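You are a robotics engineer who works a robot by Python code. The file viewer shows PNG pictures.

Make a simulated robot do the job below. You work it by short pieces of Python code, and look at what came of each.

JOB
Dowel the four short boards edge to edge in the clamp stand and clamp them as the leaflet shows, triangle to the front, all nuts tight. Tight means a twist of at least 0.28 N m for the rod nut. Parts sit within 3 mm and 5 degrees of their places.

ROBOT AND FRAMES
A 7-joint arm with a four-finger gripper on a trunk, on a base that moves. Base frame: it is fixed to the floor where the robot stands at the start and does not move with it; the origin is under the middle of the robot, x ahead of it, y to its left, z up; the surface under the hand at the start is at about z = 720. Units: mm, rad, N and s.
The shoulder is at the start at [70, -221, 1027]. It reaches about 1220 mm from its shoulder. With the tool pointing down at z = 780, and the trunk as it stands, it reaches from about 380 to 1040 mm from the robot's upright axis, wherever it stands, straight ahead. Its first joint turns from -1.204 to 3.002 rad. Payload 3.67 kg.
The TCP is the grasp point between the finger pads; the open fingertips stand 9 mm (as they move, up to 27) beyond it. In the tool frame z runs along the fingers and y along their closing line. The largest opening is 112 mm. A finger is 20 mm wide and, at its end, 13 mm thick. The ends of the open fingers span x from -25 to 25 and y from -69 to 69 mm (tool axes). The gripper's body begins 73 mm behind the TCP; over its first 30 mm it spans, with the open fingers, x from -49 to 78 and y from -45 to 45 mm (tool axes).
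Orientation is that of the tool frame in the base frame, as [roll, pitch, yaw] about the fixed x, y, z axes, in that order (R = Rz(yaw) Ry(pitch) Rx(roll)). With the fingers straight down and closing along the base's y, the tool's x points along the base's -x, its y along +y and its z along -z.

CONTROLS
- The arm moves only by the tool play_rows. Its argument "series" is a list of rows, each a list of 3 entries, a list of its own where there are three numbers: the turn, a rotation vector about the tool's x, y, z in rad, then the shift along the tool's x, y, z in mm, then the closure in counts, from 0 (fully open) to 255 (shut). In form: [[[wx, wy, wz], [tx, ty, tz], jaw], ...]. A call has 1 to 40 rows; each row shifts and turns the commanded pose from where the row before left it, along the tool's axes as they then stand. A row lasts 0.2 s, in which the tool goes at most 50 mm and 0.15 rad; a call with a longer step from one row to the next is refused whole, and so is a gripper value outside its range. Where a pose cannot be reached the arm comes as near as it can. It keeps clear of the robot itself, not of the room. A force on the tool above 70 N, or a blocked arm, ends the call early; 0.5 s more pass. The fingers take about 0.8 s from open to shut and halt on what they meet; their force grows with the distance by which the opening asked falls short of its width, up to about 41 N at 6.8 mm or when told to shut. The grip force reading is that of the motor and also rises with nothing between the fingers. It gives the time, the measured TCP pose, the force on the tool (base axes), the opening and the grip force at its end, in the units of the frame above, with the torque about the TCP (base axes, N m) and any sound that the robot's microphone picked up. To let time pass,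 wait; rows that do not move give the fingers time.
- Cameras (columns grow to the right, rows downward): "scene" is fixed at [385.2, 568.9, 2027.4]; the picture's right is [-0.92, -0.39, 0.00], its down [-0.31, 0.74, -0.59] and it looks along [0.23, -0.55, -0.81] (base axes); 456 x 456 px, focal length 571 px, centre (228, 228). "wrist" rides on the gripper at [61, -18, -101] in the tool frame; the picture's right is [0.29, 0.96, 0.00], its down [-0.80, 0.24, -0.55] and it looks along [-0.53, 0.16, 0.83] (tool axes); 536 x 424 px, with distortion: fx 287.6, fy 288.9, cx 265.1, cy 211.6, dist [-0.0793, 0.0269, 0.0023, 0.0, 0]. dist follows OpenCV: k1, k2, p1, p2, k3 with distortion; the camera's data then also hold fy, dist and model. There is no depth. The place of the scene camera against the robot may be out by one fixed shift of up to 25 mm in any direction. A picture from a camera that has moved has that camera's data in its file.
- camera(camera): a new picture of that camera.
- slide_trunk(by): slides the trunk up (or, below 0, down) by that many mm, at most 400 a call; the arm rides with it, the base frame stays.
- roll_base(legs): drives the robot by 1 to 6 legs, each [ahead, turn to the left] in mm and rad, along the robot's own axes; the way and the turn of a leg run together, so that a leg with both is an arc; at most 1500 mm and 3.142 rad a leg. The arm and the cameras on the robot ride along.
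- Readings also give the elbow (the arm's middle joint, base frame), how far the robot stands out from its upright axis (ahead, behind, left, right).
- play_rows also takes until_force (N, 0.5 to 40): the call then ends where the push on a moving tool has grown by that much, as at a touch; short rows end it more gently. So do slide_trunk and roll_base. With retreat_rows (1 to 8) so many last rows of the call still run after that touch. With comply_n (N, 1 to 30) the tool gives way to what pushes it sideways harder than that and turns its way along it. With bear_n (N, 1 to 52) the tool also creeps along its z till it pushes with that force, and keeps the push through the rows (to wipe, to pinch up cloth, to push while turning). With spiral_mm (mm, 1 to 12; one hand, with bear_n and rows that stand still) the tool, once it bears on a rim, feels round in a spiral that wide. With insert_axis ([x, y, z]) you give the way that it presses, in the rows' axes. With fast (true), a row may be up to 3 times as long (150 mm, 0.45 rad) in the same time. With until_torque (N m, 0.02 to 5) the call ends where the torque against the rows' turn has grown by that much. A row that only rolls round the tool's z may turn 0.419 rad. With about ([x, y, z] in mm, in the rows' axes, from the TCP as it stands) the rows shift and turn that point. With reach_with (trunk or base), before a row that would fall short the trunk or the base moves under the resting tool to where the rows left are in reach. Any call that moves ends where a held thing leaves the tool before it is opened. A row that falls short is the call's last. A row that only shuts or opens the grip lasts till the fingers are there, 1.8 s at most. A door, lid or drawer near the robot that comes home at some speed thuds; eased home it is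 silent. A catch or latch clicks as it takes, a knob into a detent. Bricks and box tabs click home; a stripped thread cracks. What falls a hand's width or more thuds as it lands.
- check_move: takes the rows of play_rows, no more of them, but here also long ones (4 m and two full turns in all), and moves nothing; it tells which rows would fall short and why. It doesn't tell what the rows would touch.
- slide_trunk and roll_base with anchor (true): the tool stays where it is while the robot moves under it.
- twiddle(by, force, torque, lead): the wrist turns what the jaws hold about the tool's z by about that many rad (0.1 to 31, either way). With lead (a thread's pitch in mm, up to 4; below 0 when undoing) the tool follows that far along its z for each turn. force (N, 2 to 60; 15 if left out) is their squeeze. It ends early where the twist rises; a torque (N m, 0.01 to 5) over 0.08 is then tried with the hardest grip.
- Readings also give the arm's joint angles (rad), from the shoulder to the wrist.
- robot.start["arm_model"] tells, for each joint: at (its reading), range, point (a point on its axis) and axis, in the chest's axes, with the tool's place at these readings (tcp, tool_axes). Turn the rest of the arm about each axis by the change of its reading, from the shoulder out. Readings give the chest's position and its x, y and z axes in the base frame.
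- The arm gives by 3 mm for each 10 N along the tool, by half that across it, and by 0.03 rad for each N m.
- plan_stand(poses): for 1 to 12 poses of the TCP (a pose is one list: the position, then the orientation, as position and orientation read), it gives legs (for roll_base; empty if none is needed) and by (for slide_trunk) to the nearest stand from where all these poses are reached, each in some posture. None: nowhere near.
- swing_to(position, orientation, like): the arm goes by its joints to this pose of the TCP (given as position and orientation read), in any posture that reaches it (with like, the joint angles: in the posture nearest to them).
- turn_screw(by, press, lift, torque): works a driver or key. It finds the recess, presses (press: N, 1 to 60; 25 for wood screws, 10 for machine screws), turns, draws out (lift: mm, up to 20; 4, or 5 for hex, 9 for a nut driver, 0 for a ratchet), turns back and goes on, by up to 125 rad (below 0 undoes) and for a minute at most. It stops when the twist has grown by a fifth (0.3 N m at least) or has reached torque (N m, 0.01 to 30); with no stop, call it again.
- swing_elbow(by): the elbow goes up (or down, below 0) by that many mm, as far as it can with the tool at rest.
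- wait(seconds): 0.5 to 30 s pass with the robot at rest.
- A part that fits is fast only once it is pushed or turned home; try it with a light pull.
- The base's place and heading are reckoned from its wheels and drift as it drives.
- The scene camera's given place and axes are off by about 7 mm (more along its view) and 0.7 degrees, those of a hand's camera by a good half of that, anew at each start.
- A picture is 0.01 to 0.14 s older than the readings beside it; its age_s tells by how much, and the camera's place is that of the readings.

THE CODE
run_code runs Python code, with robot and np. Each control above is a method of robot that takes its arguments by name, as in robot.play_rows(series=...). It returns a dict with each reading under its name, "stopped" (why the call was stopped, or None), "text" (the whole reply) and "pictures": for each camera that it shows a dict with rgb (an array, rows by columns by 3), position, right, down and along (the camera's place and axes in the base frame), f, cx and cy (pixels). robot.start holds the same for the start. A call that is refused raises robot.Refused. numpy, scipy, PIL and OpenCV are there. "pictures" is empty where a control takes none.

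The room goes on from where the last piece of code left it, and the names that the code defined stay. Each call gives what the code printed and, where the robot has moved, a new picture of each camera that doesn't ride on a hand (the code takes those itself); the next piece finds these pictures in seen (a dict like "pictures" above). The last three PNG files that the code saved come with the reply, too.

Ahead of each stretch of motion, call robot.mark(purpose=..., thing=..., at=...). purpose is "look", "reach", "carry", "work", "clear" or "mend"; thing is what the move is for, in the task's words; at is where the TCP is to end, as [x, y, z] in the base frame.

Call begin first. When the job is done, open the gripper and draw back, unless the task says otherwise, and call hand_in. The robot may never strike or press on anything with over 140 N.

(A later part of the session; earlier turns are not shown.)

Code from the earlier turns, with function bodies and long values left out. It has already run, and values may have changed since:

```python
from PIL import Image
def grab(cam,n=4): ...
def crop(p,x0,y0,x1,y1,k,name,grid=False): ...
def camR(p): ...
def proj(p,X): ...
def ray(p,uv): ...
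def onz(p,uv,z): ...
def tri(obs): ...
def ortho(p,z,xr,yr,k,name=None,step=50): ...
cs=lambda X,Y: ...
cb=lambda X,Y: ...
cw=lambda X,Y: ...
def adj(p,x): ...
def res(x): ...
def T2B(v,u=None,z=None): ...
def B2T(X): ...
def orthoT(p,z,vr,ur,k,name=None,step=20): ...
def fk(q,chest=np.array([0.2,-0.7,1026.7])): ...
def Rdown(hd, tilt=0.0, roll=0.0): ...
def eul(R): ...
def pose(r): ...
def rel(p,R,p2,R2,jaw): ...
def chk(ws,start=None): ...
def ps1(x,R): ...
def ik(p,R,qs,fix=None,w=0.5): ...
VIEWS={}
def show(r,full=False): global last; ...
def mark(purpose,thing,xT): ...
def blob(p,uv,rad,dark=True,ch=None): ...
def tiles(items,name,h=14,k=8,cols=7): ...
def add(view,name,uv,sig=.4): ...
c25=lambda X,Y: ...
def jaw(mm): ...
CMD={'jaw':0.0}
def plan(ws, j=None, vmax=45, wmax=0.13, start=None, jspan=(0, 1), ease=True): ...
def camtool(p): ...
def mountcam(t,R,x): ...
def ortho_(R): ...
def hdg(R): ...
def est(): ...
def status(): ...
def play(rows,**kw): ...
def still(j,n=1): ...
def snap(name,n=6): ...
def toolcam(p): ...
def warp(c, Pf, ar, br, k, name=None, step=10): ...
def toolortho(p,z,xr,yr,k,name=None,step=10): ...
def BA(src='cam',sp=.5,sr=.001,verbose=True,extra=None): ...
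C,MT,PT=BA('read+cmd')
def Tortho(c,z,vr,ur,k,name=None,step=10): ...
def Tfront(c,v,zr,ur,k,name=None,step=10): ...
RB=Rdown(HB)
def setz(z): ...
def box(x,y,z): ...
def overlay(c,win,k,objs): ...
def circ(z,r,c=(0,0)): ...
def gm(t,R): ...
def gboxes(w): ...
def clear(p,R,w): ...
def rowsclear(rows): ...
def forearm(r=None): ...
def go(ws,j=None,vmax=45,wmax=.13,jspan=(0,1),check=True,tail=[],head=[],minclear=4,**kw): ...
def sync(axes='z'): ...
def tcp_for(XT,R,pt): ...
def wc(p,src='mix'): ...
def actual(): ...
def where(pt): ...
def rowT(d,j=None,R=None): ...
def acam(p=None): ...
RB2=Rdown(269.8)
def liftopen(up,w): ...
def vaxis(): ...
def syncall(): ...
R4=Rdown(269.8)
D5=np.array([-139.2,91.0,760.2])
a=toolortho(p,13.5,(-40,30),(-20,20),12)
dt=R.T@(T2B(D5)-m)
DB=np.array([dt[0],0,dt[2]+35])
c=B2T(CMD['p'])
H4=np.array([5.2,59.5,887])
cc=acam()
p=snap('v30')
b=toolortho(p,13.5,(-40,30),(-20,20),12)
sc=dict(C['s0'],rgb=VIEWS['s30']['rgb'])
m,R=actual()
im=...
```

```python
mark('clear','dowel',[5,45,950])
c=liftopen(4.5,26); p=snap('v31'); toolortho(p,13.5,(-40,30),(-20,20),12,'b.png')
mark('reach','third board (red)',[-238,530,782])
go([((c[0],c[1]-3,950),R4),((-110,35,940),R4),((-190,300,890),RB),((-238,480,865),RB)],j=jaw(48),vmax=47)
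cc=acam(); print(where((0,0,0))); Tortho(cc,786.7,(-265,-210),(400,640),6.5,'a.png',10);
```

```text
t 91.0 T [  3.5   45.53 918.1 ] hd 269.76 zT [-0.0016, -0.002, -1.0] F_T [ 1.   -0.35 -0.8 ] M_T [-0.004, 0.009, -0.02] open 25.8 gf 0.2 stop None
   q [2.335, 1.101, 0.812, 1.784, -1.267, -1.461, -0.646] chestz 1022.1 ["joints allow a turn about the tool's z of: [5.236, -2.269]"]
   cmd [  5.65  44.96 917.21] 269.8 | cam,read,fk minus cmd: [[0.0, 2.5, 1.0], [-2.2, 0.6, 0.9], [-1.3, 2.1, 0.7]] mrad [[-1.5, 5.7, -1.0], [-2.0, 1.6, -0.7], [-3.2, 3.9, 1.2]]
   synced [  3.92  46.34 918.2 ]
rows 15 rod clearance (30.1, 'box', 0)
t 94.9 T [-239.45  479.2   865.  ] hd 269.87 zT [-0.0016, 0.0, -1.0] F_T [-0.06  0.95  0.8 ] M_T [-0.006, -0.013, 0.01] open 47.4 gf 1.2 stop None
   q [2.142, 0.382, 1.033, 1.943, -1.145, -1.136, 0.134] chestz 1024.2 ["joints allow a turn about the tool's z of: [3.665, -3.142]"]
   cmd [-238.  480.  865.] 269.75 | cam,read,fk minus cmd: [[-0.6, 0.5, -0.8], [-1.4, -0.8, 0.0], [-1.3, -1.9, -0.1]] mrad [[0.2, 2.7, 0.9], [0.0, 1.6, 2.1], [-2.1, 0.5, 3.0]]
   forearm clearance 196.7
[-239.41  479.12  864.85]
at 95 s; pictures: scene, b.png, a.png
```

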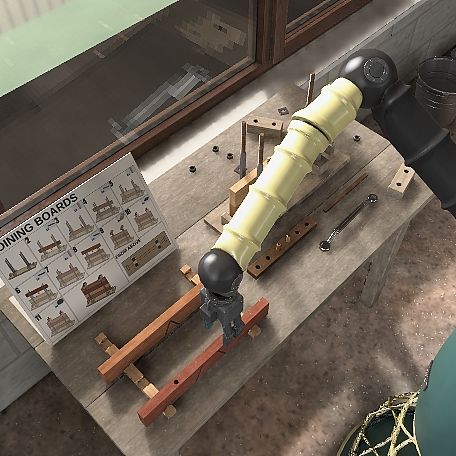

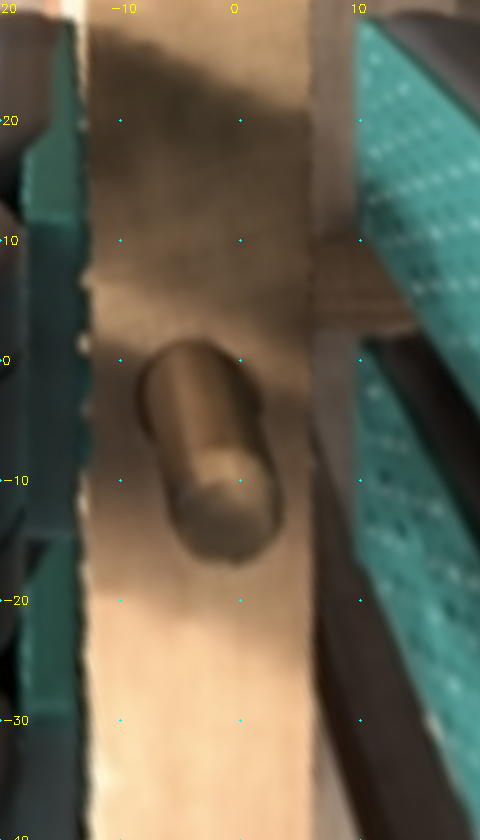

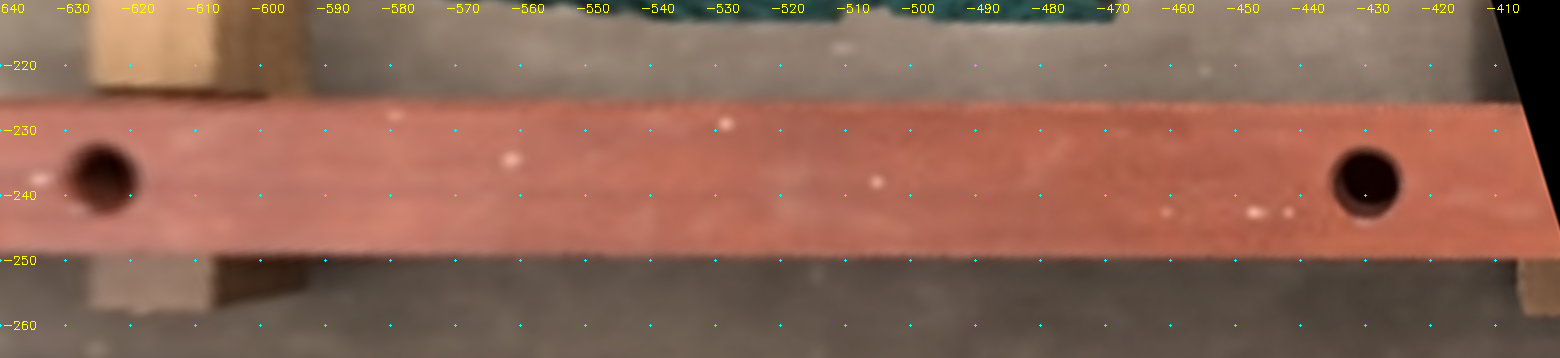

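```python
go([((-237.0,530,825),RB),((-237.0,530,782.2),RB)],j=jaw(38),vmax=35)
print(where((0,0,0))); p=snap('v32'); toolortho(p,-4.3,(-80,85),(-40,40),7,'a.png');
```

```text
rows 5 rod clearance (308.2, 'cam', 0)
t 96.8 T [-238.42  530.84  781.8 ] hd 269.87 zT [-0.0036, -0.002, -1.0] F_T [0.87 0.78 0.3 ] M_T [-0.026, 0.011, 0.03] open 38.6 gf 0.2 stop None
   q [2.026, 0.262, 0.993, 1.848, -1.213, -1.052, 0.173] chestz 1024.5 ["joints allow a turn about the tool's z of: [3.491, -3.142]"]
   cmd [-237.   530.   782.2] 269.75 | cam,read,fk minus cmd: [[-0.3, 0.6, -0.9], [-1.4, 0.8, -0.4], [-1.3, -0.4, -0.1]] mrad [[-2.2, 4.8, 2.6], [-2.0, 3.6, 2.1], [-1.6, 3.7, 3.0]]
   forearm clearance 169.7
[-238.28  530.26  781.88]
at 97 s; pictures: scene, a.png
```

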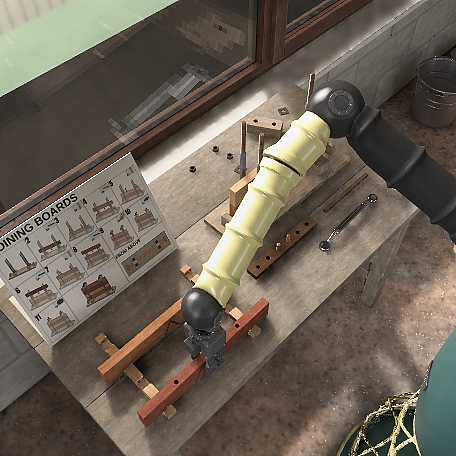

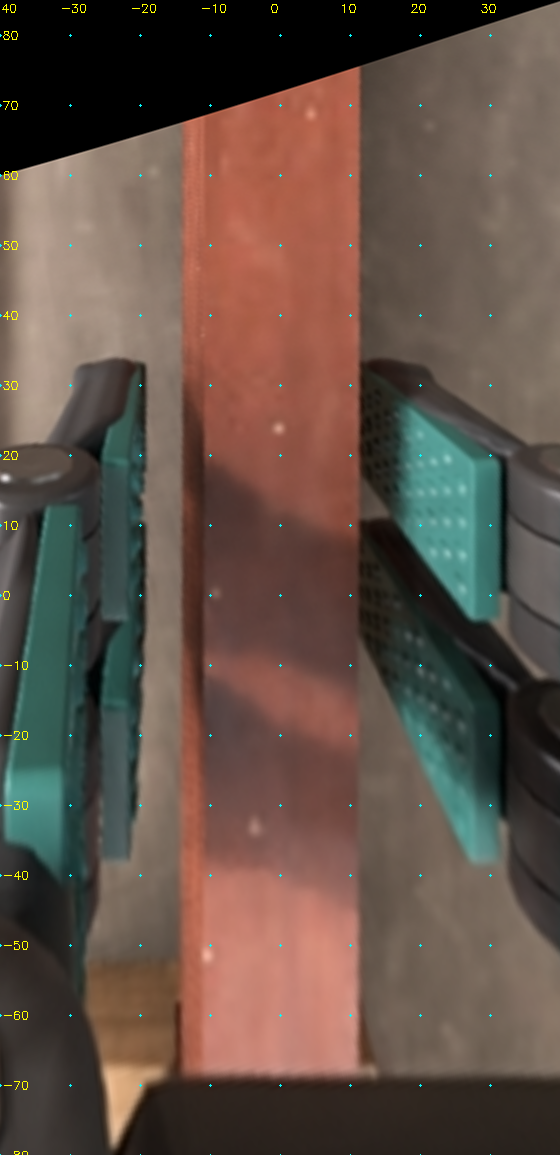

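```python
play(still(255)); p=snap('g3'); a=toolortho(p,-5.6,(-80,85),(-30,30),7)
mark('carry','third board onto the dowels',[5,0,942])
c=B2T(CMD['p'])
go([(c+[0,0,75],RB),((-110,350,1060),RB2),((-60,200,1140),RB2),((5,-.3,1142),RB2)],vmax=48)
print(where((0,0,0)))
go([((5,-.3,967),RB2)],vmax=45)
print('holes',where((.3-59.5,0,54.4)),where((.3+172.4,0,54.4)))
p=snap('v33'); b=toolortho(p,-5.6,(-80,85),(-30,30),7); Image.fromarray(np.hstack([a,b])).save('a.png')
VIEWS['s33']=grab('scene',8); crop(VIEWS['s33'],200,80,350,230,8,'b.png',10)
cc=acam(); Tortho(cc,734.5,(-160,200),(-80,100),4,'c.png',10);
```

```text
t 97.4 T [-238.34  530.66  781.9 ] hd 269.87 zT [-0.0036, -0.002, -1.0] F_T [-0.83 -0.88  1.3 ] M_T [-0.026, -0.043, -0.03] open 21.9 gf 41.1 stop None
   q [2.026, 0.262, 0.993, 1.848, -1.213, -1.052, 0.173] chestz 1024.5 ['mean force: [-0.91, -0.13, 0.77]', "joints allow a turn about the tool's z of: [3.491, -3.142]"]
   cmd [-237.   530.   782.2] 269.75 | cam,read,fk minus cmd: [[-0.1, 0.5, -0.7], [-1.3, 0.7, -0.3], [-1.2, -0.4, -0.1]] mrad [[-2.2, 4.8, 2.6], [-2.0, 3.6, 2.1], [-1.6, 3.7, 3.0]]
rows 17 rod clearance (49.5, 'tip', 12)
t 101.3 T [   8.21   -1.64 1141.6 ] hd 269.99 zT [-0.0036, -0.002, -1.0] F_T [ 0.31  0.56 -3.9 ] M_T [0.002, -0.032, -0.03] open 21.9 gf 40.6 stop None
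   q [2.489, 1.073, 0.986, 1.571, -1.168, -1.826, -0.763] chestz 1025.4 ["joints allow a turn about the tool's z of: [5.061, -2.269]"]
   cmd [   5.    -0.3 1142. ] 269.8 | cam,read,fk minus cmd: [[5.6, -0.6, -0.7], [3.2, -1.3, -0.4], [2.4, -1.5, 0.7]] mrad [[-2.3, 5.1, 0.3], [-2.0, 3.6, 3.3], [-4.3, 4.3, 3.3]]
   forearm clearance 217.6
[   8.46   -1.62 1141.95]
rows 5 rod clearance (35.3, 'cam', 4)
t 102.8 T [  4.72   0.07 968.4 ] hd 269.87 zT [-0.0016, -0.002, -1.0] F_T [ 0.54  0.   -3.4 ] M_T [0.05, 0.009, 0.01] open 21.9 gf 40.6 stop None
   q [2.361, 1.18, 0.897, 1.752, -1.286, -1.6, -0.709] chestz 1023.5 ["joints allow a turn about the tool's z of: [3.665, -2.269]"]
   cmd [  5.   -0.3 967. ] 269.8 | cam,read,fk minus cmd: [[1.2, 1.1, 0.2], [-0.3, 0.4, 1.4], [-0.5, 0.5, 0.5]] mrad [[-0.9, 5.0, 1.2], [-2.0, 1.6, 1.3], [-3.2, 4.1, 3.1]]
   forearm clearance 92.0
holes [  4.76  59.25 913.38] [   4.39 -172.65  913.86]
at 103 s; pictures: scene, a.png, b.png, c.png
```

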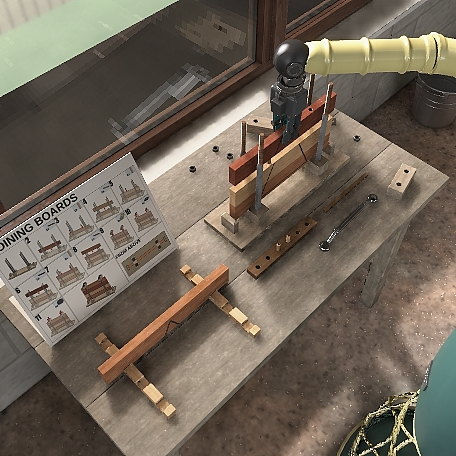

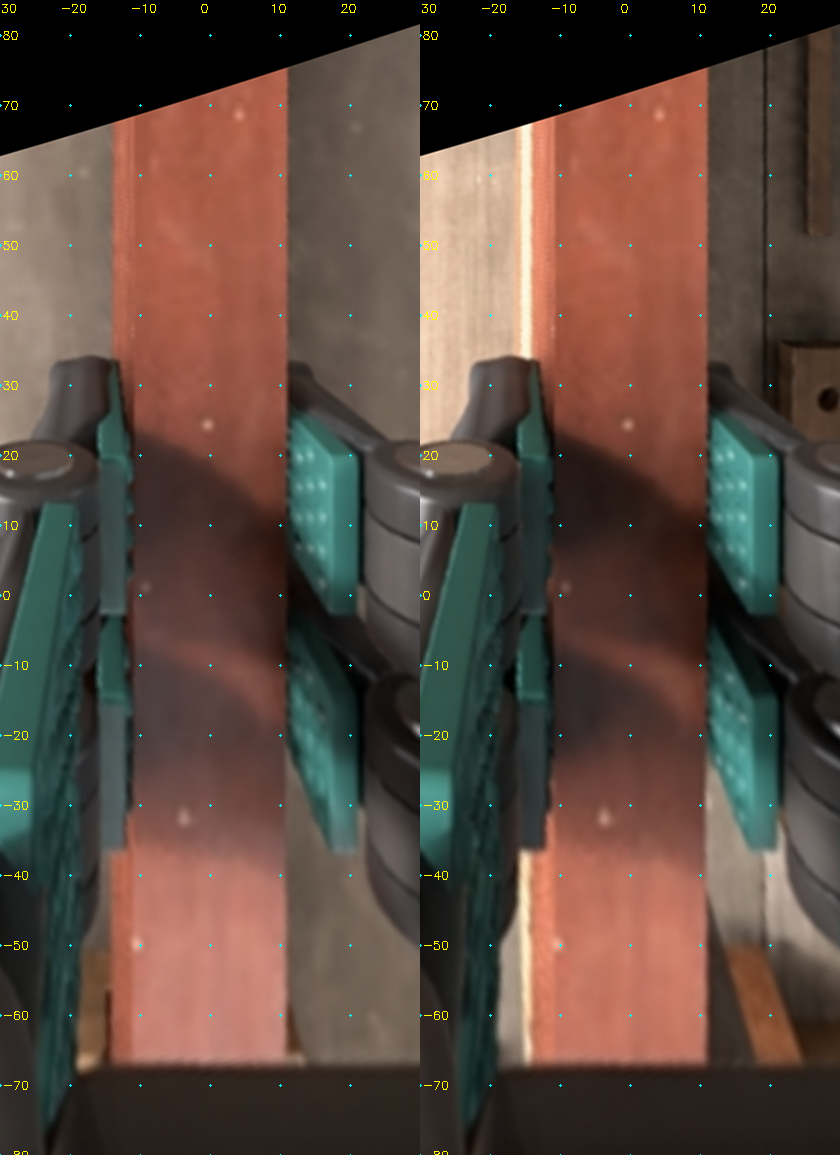

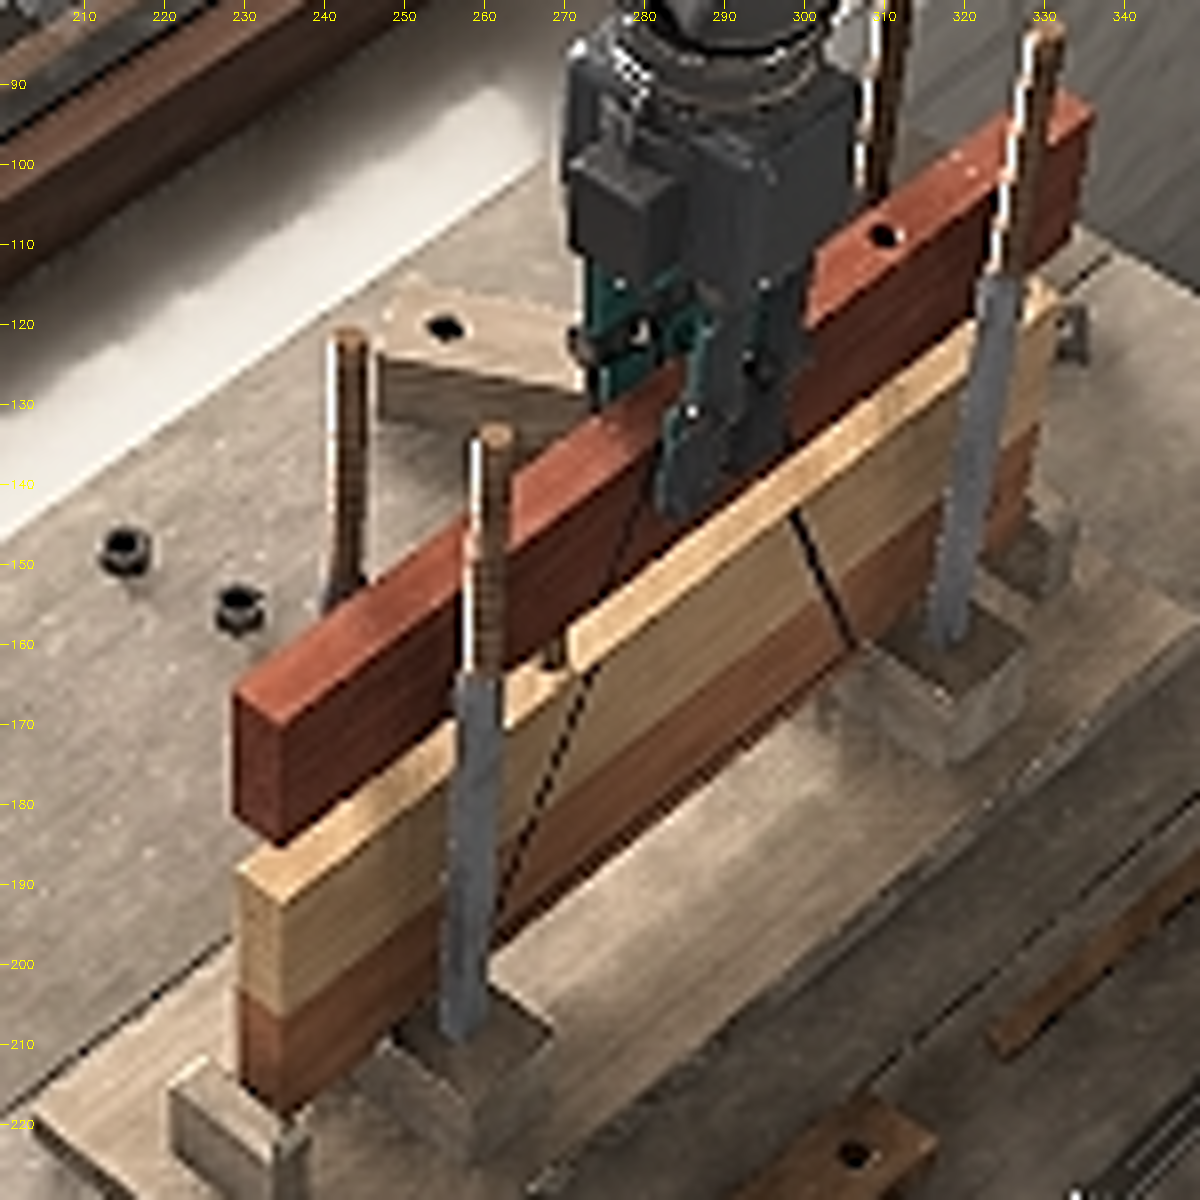

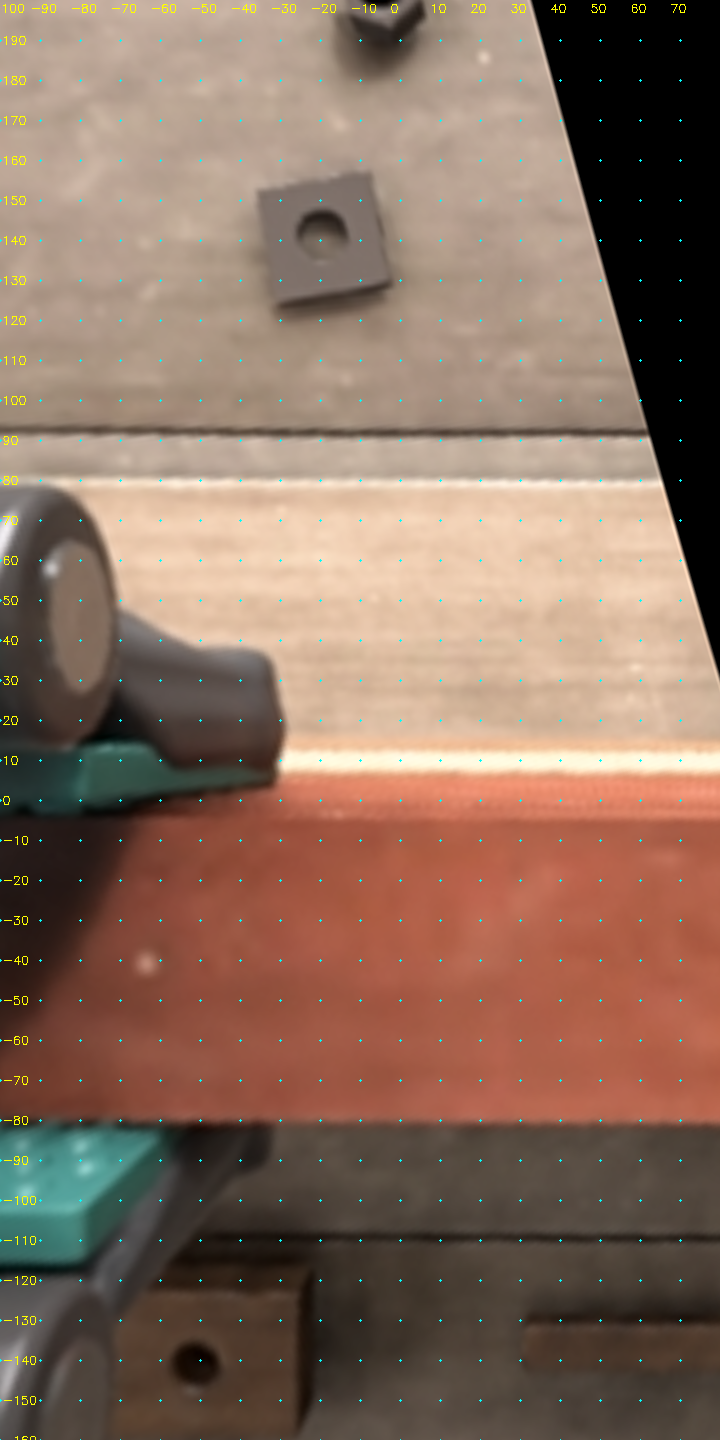

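```python
mark('work','third board down onto the dowels',[5.2,.3,941.5])
r=play([rowT((.5,.3,-3))]+[rowT((0,0,-4))]*8,until_force=14)
print('holes',where((.3-59.5,0,54.4)),where((.3+172.4,0,54.4)))
```

```text
t 105.2 T [  6.2    0.67 940.4 ] hd 269.87 zT [-0.0036, -0.002, -1.0] F_T [-0.32  0.52 -0.7 ] M_T [-0.063, 0.05, 0.02] open 21.9 gf 40.5 stop stopped in row 9: the force on the tool changed by as much as was asked; the commanded pose now lies on the row's line, as far along as the tool got
   q [2.318, 1.194, 0.904, 1.766, -1.312, -1.569, -0.703] chestz 1026.4 ["joints allow a turn about the tool's z of: [3.665, -2.269]", "stopped in row 9: the force on the tool changed by as much as was asked; the commanded pose now lies on the row's line, as far along as the tool got"]
   cmd [  5.5   0.  932. ] 269.8 | cam,read,fk minus cmd: [[1.7, 0.7, 9.5], [0.7, 0.7, 8.4], [0.8, 0.4, 10.8]] mrad [[-2.5, 4.9, 1.0], [-2.0, 3.6, 1.3], [-2.4, 4.8, 2.1]]
holes [  6.18  59.53 887.06] [   5.71 -172.36  887.59]
at 105 s; pictures: scene
```

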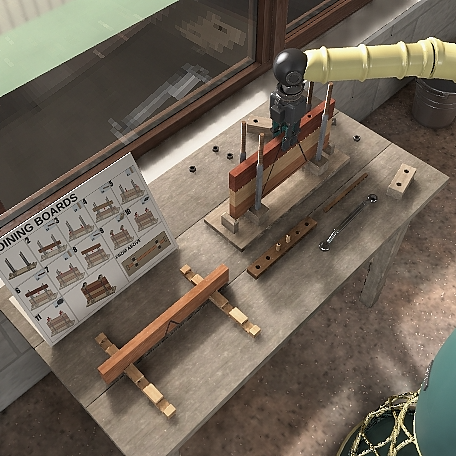

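```python
sync(); HR=[where((.3-95.5,0,-5.6)),where((.3+99.7,0,-5.6))]; print(HR)
mark('clear','third board',[6,0,990])
c=liftopen(0.5,38)
R5=Rdown(269.8,-5); D4=np.array([-139.0,130.6,760.2]); GP=(-14.5,0,14.5)
mark('reach','dowel',tcp_for(D4,R5,GP))
go([((c[0],c[1],992),RB2),((-80,20,980),RB2),(tcp_for(D4+[0,-5,90],R5,GP),R5),(tcp_for(D4+[0,0,18],R5,GP),R5)],j=jaw(28),vmax=45,jspan=(.3,1))
cc=acam(); print(where(GP)); Tortho(cc,760.2,(-160,-120),(85,200),10,'a.png',5)
VIEWS['s34']=grab('scene',8); crop(VIEWS['s34'],200,80,350,230,8,'b.png',10)
```

```text
synced [  5.5    0.   941.47]
[array([  6.52,  95.67, 946.98]), array([  6.13, -99.53, 947.43])]
t 105.9 T [  6.83   0.17 940.5 ] hd 269.87 zT [-0.0036, -0.002, -1.0] F_T [-0.19 -0.07  0.6 ] M_T [0.021, -0.024, 0.02] open 37.6 gf 0.0 stop None
   q [2.316, 1.192, 0.904, 1.765, -1.311, -1.567, -0.703] chestz 1026.6 ["joints allow a turn about the tool's z of: [3.665, -2.269]"]
   cmd [  5.5    0.   941.97] 269.8 | cam,read,fk minus cmd: [[2.2, 1.0, -1.9], [1.3, 0.2, -1.5], [1.4, 1.3, 0.3]] mrad [[-1.2, 6.2, 2.1], [-2.0, 3.6, 1.3], [-2.1, 5.4, 2.6]]
   synced [  6.67   0.55 940.94]
rows 10 rod clearance (36.2, 'cam', 0)
t 108.9 T [-140.2  112.9  790.6] hd 269.81 zT [-0.0043, 0.0839, -0.9965] F_T [ 0.09  0.04 -0.8 ] M_T [-0.013, 0.006, 0.02] open 28.1 gf 0.1 stop None
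   q [2.185, 1.194, 0.826, 2.166, -1.452, -1.239, -0.314] chestz 1025.8 ["joints allow a turn about the tool's z of: [3.316, -2.618]"]
   cmd [-139.05  114.89  791.38] 269.8 | cam,read,fk minus cmd: [[-1.2, -0.0, -2.2], [-1.1, -2.0, -0.8], [-1.7, -2.1, 0.7]] mrad [[-5.0, 4.8, -1.2], [-3.3, 4.6, 0.7], [-4.9, 3.5, 1.1]]
   forearm clearance 71.8
[-140.61  128.96  777.48]
at 109 s; pictures: scene, a.png, b.png
```

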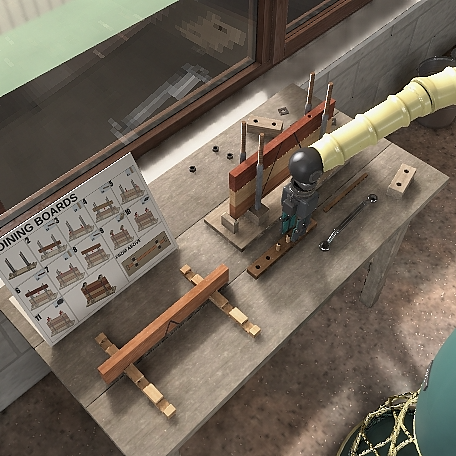

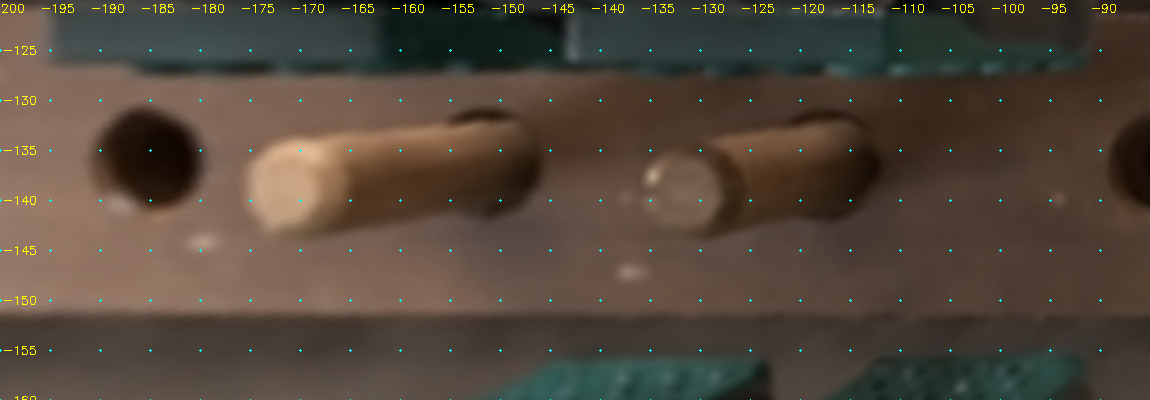

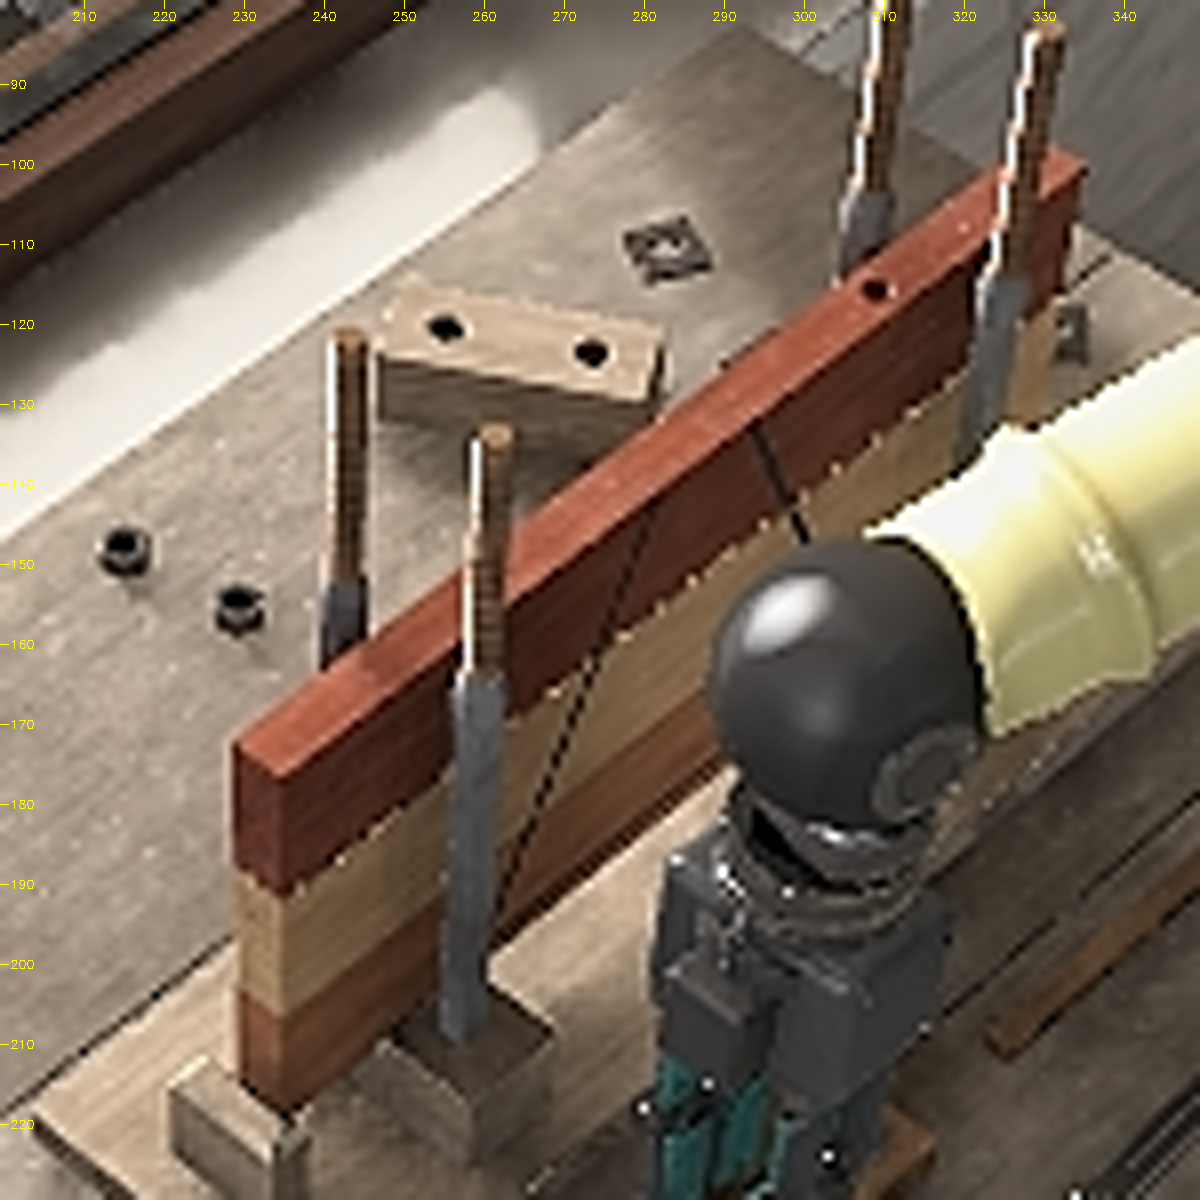

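```python
D4=np.array([-139.3,131.7,760.2]); d=D4-where(GP)
play([rowT((d[0]+.3,d[1],d[2]/2),jaw(24)),rowT((0,0,d[2]/2),jaw(20))])
p=snap('v35'); a=toolortho(p,14.5,(-40,30),(-20,20),12); m,R=actual(); dt=R.T@(T2B(D4)-m); print(dt)
play([[[0,0,0],[0,float(np.clip(dt[1],-1.5,1.5)),0],jaw(15)]]+still(255)); m,R=actual(); dt=R.T@(T2B(D4)-m); DB=R.T@(T2B(D4-[0,0,35])-m); print(dt,DB); DB[1]=0
c=B2T(CMD['p']); H5=np.array([6.0,95.7,947.1])
mark('carry','dowel to the left hole of the third board',tcp_for(H5-[0,0,17],R5,DB))
go([(c+[0,0,40],R5),((-115,70,975),R5),((-50,50,1018),R5),(tcp_for(H5+[0,-10,18],R5,DB),R5),(tcp_for(H5+[0,0,7],R5,DB),R5)],vmax=44)
print('tip',where(DB)); cc=acam(); p=snap('v36'); b=toolortho(p,14.5,(-40,30),(-20,20),12); im=np.hstack([a,b]); Image.fromarray((255*(im/255)**.7).astype(np.uint8)).save('b.png')
Tortho(cc,947.1,(-20,30),(10,150),10,'a.png',5);
```

```text
t 109.8 T [-139.03  116.93  773.8 ] hd 269.81 zT [-0.0043, 0.0839, -0.9965] F_T [ 0.59  0.13 -0.2 ] M_T [0.009, 0.004, 0.02] open 20.0 gf 0.1 stop None
   q [2.161, 1.18, 0.812, 2.159, -1.47, -1.206, -0.309] chestz 1025.8 ["joints allow a turn about the tool's z of: [3.316, -2.618]"]
   cmd [-137.44  117.63  774.1 ] 269.8 | cam,read,fk minus cmd: [[-1.1, -0.2, -0.1], [-1.6, -0.7, -0.3], [-1.7, -1.7, 0.9]] mrad [[-3.5, 6.8, -1.7], [-3.3, 4.6, 0.7], [-4.0, 5.0, 1.8]]
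[-13.85   0.11  15.34]
t 110.8 T [-139.29  116.51  774.1 ] hd 269.81 zT [-0.0073, 0.0849, -0.9964] F_T [-0.32 -0.02  0.1 ] M_T [-0.039, 0.017, 0.0] open 10.0 gf 40.4 stop None
   q [2.162, 1.182, 0.812, 2.159, -1.47, -1.206, -0.311] chestz 1025.8 ["joints allow a turn about the tool's z of: [3.316, -2.618]"]
   cmd [-137.56  117.63  774.1 ] 269.8 | cam,read,fk minus cmd: [[-1.2, -0.7, 0.2], [-1.7, -1.1, -0.0], [-1.4, -2.4, 1.3]] mrad [[-1.9, 7.3, -1.7], [-2.2, 7.6, 0.9], [-2.6, 4.3, 2.1]]
[-14.31  -0.01  15.73] [-11.34  -0.24  50.61]
rows 10 rod clearance (17.0, 'tip', 9)
t 113.4 T [   6.04   78.48 1003.2 ] hd 269.87 zT [-0.0024, 0.0829, -0.9966] F_T [-0.89  0.07 -0.3 ] M_T [0.002, -0.032, 0.01] open 10.0 gf 40.9 stop None
   q [2.323, 1.086, 0.969, 1.73, -1.185, -1.538, -0.637] chestz 1027.8 ["joints allow a turn about the tool's z of: [5.061, -2.269]"]
   cmd [   5.95   80.   1003.53] 269.8 | cam,read,fk minus cmd: [[0.6, -0.2, -0.5], [0.1, -1.5, -0.3], [-1.0, -2.1, 0.4]] mrad [[-3.5, 3.1, 0.3], [-4.3, 2.6, 1.5], [-3.8, 2.0, 0.4]]
   forearm clearance 131.9
tip [  5.55  94.07 953.99]
at 113 s; pictures: scene, b.png, a.png
```

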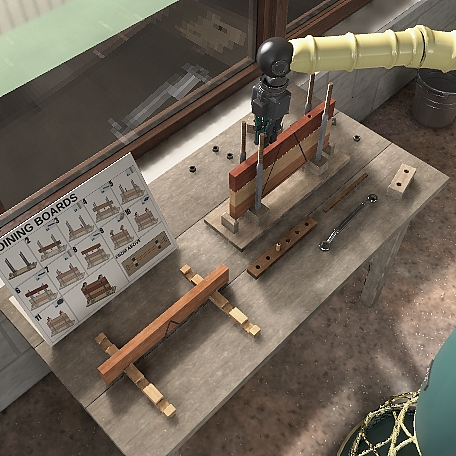

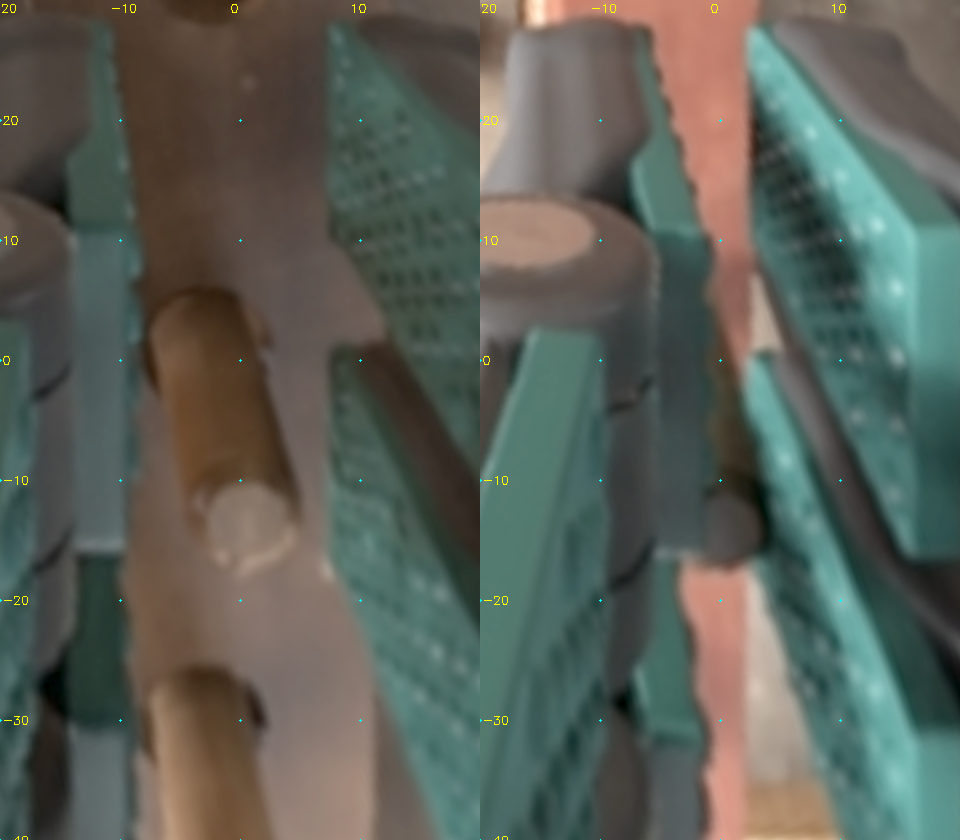

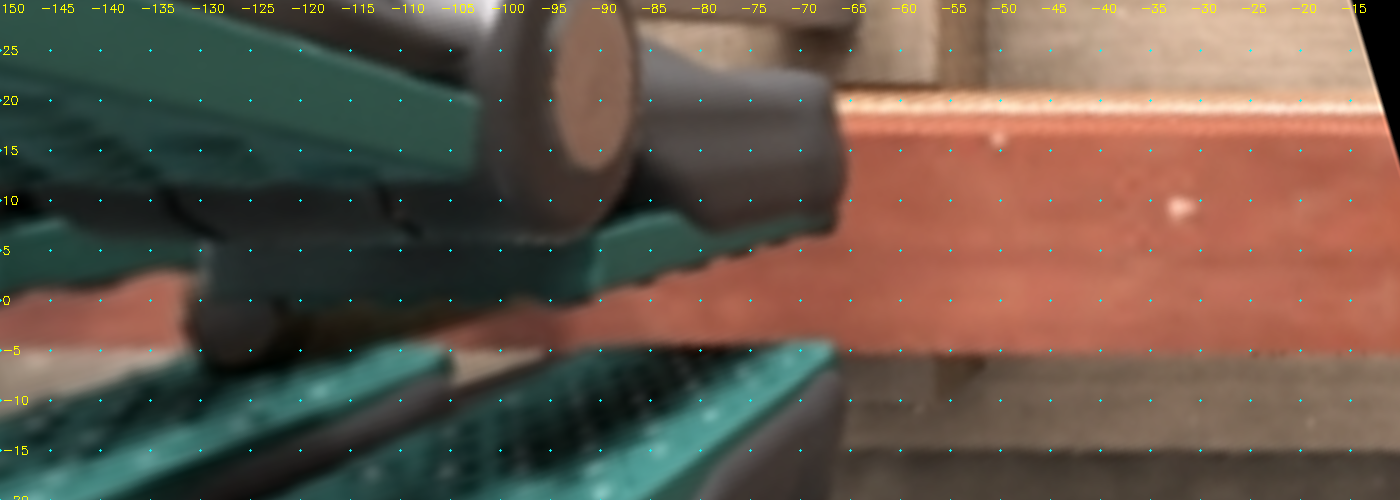

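```python
mark('work','dowel into the left hole of the third board',tcp_for(H5-[0,0,17],R5,DB))
r=play([rowT((.3,1.4,-2.5))]+[rowT((0,0,-3.6))]*6,until_force=14)
print('tip',where(DB))
```

```text
t 115.2 T [  6.28  80.3  978.8 ] hd 269.76 zT [-0.0012, 0.0829, -0.9966] F_T [ 0.37 -0.39  0.2 ] M_T [-0.007, -0.035, 0.0] open 10.0 gf 41.1 stop None
   q [2.306, 1.089, 0.949, 1.747, -1.199, -1.501, -0.632] chestz 1027.8 ["joints allow a turn about the tool's z of: [5.061, -2.269]"]
   cmd [  6.25  81.4  979.43] 269.8 | cam,read,fk minus cmd: [[-0.1, 0.9, -1.2], [0.0, -1.1, -0.6], [-1.4, -1.0, 0.8]] mrad [[-1.9, 3.4, -0.9], [-4.3, 1.6, -0.6], [-4.4, 2.7, 0.9]]
tip [  5.5   96.29 929.69]
at 115 s; pictures: scene
```

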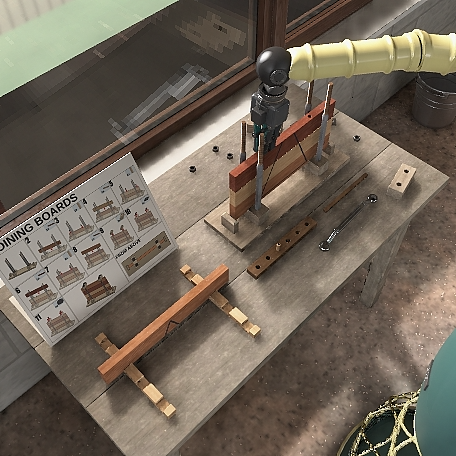

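```python
mark('clear','dowel',[6,65,1010])
play(still(jaw(22))); p=snap('v37'); toolortho(p,14.5,(-40,30),(-20,20),12,'b.png'); c=B2T(CMD['p'])
R6=Rdown(269.8,5); D3=np.array([-139.1,171.3,760.2]); GP=(14.5,0,14.5)
mark('reach','dowel',tcp_for(D3,R6,GP))
go([(c+[0,-14,26],R5),((-60,50,1010),R5),((-125,80,975),R4),(tcp_for(D3+[0,-5,80],R6,GP),R6),(tcp_for(D3+[0,0,18],R6,GP),R6)],j=jaw(28),vmax=45)
cc=acam(); print(where(GP)); Tortho(cc,760.2,(-160,-120),(130,220),12,'a.png',5);
```

```text
t 115.8 T [  6.11  80.45 979.2 ] hd 269.81 zT [-0.0033, 0.0849, -0.9964] F_T [ 0.41 -0.48  1.2 ] M_T [-0.004, 0.009, -0.02] open 21.4 gf 0.2 stop None
   q [2.306, 1.089, 0.951, 1.747, -1.199, -1.501, -0.632] chestz 1027.8 ['mean force: [-0.05, -0.32, -0.28]', "joints allow a turn about the tool's z of: [5.061, -2.269]"]
   cmd [  6.25  81.4  979.43] 269.8 | cam,read,fk minus cmd: [[-0.3, 1.1, -0.8], [-0.1, -1.0, -0.2], [-1.4, -0.4, 1.8]] mrad [[-1.4, 3.8, -0.9], [-2.3, 3.6, 0.6], [-3.1, 1.3, 1.5]]
rows 10 rod clearance (14.2, 'box', 0)
t 118.6 T [-140.1   186.07  790.2 ] hd 270.04 zT [0.0007, -0.0919, -0.9958] F_T [0.03 0.98 0.  ] M_T [0.007, -0.019, 0.0] open 28.3 gf 0.0 stop None
   q [2.126, 0.932, 0.86, 2.107, -1.424, -1.293, -0.155] chestz 1024.8 ["joints allow a turn about the tool's z of: [3.142, -2.793]"]
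   cmd [-139.05  187.01  791.38] 269.8 | cam,read,fk minus cmd: [[-0.4, 1.0, -1.3], [-1.1, -0.9, -1.2], [0.1, 0.6, -0.1]] mrad [[-5.0, 0.3, 2.8], [-4.7, -0.6, 4.3], [-6.4, -0.3, 5.0]]
   forearm clearance 80.3
[-139.76  171.19  777.51]
at 119 s; pictures: scene, b.png, a.png
```

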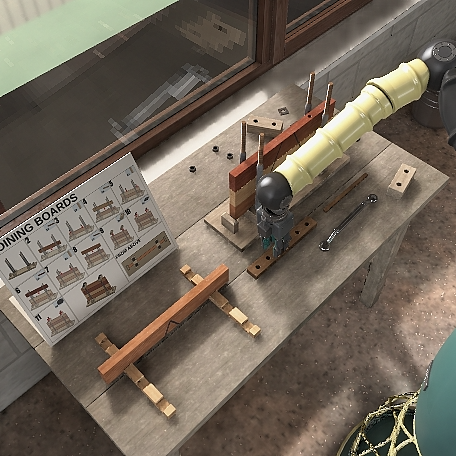

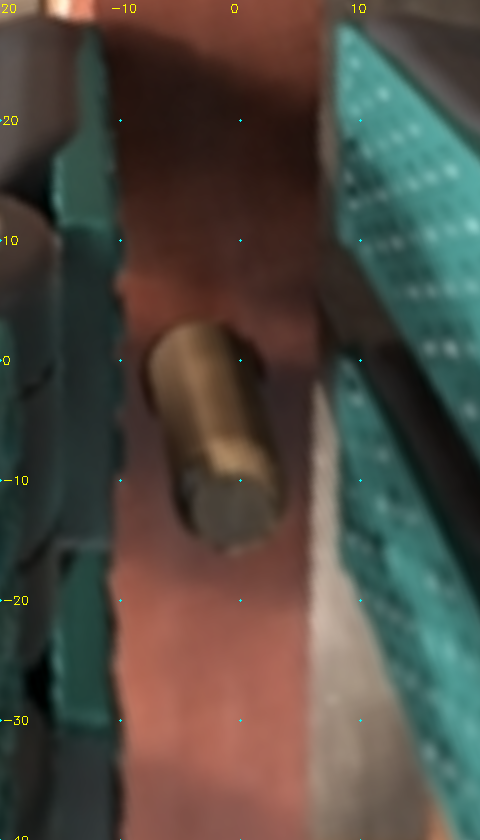

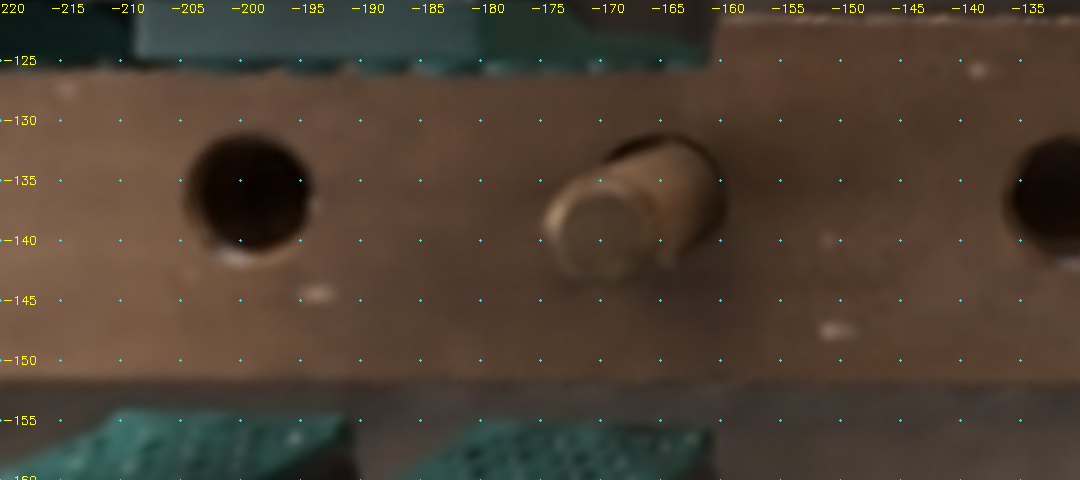

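```python
D3=np.array([-139.3,169.9,760.2]); d=D3-where(GP)
play([rowT((d[0],d[1],d[2]/2),jaw(24)),rowT((0,0,d[2]/2),jaw(20))])
p=snap('v38'); a=toolortho(p,14.5,(-10,40),(-20,20),14); m,R=actual(); dt=R.T@(T2B(D3)-m); print(dt)
play([[[0,0,0],[0,float(np.clip(dt[1],-1.5,1.5)),0],jaw(15)]]+still(255)); m,R=actual(); dt=R.T@(T2B(D3)-m); DB=R.T@(T2B(D3-[0,0,35])-m); print(dt,DB); DB[1]=0
c=B2T(CMD['p']); H6=np.array([5.4,-99.6,947.2])
mark('carry','dowel to the right hole of the third board',tcp_for(H6-[0,0,17],R6,DB))
go([(c+[0,0,40],R6),((-125,60,960),R6),((-55,-40,1022),R6),(tcp_for(H6+[0,14,22],R6,DB),R6),(tcp_for(H6+[0,0,9],R6,DB),R6)],vmax=44)
print('tip',where(DB)); cc=acam(); p=snap('v39'); b=toolortho(p,14.5,(-10,40),(-20,20),14); im=np.hstack([a,b]); Image.fromarray((255*(im/255)**.7).astype(np.uint8)).save('b.png')
Tortho(cc,947.2,(-20,30),(-150,-60),14,'a.png',5);
```

```text
t 119.5 T [-140.1   186.07  775.7 ] hd 270.04 zT [0.0007, -0.0919, -0.9958] F_T [-0.02  0.32  0.  ] M_T [-0.032, -0.002, 0.03] open 20.4 gf 0.1 stop None
   q [2.108, 0.929, 0.845, 2.107, -1.445, -1.269, -0.15] chestz 1024.9 ["joints allow a turn about the tool's z of: [3.142, -2.793]"]
   cmd [-138.59  185.72  774.07] 269.8 | cam,read,fk minus cmd: [[-0.3, 1.1, -0.4], [-1.5, 0.3, 1.6], [-0.8, 0.6, 0.8]] mrad [[-4.5, -0.6, 3.9], [-4.7, -0.6, 4.3], [-5.5, 0.8, 6.1]]
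[14.91 -0.44 16.2 ]
t 120.4 T [-139.21  184.38  774.6 ] hd 270.04 zT [-0.0005, -0.0909, -0.9959] F_T [-0.17  0.15  0.3 ] M_T [-0.015, 0.037, -0.01] open 10.2 gf 40.7 stop None
   q [2.108, 0.93, 0.843, 2.105, -1.445, -1.269, -0.154] chestz 1024.8 ["joints allow a turn about the tool's z of: [3.142, -2.793]"]
   cmd [-138.15  185.72  774.07] 269.8 | cam,read,fk minus cmd: [[0.6, -0.6, 0.3], [-1.1, -1.3, 0.5], [-0.2, -0.6, 0.0]] mrad [[-4.6, 1.2, 3.0], [-3.7, 0.6, 4.2], [-6.4, 1.6, 6.8]]
[13.4   0.59 15.59] [10.17  0.55 50.45]
rows 12 rod clearance (13.0, 'tip', 11)
t 123.4 T [   6.27  -87.85 1005.8 ] hd 270.22 zT [-0.0022, -0.0929, -0.9957] F_T [0.35 1.   0.  ] M_T [0.007, -0.019, 0.01] open 10.2 gf 40.4 stop None
   q [2.452, 1.258, 0.883, 1.71, -1.375, -1.765, -0.82] chestz 1025.5 ["joints allow a turn about the tool's z of: [3.84, -2.094]"]
   cmd [   5.45  -85.07 1005.57] 269.8 | cam,read,fk minus cmd: [[0.5, -0.8, -1.1], [0.8, -2.8, 0.2], [0.1, -1.8, 0.2]] mrad [[-4.0, 0.4, 4.5], [-5.7, 2.6, 7.0], [-6.0, 1.8, 5.3]]
   forearm clearance 108.1
tip [   5.68 -101.9   956.23]
at 123 s; pictures: scene, b.png, a.png
```

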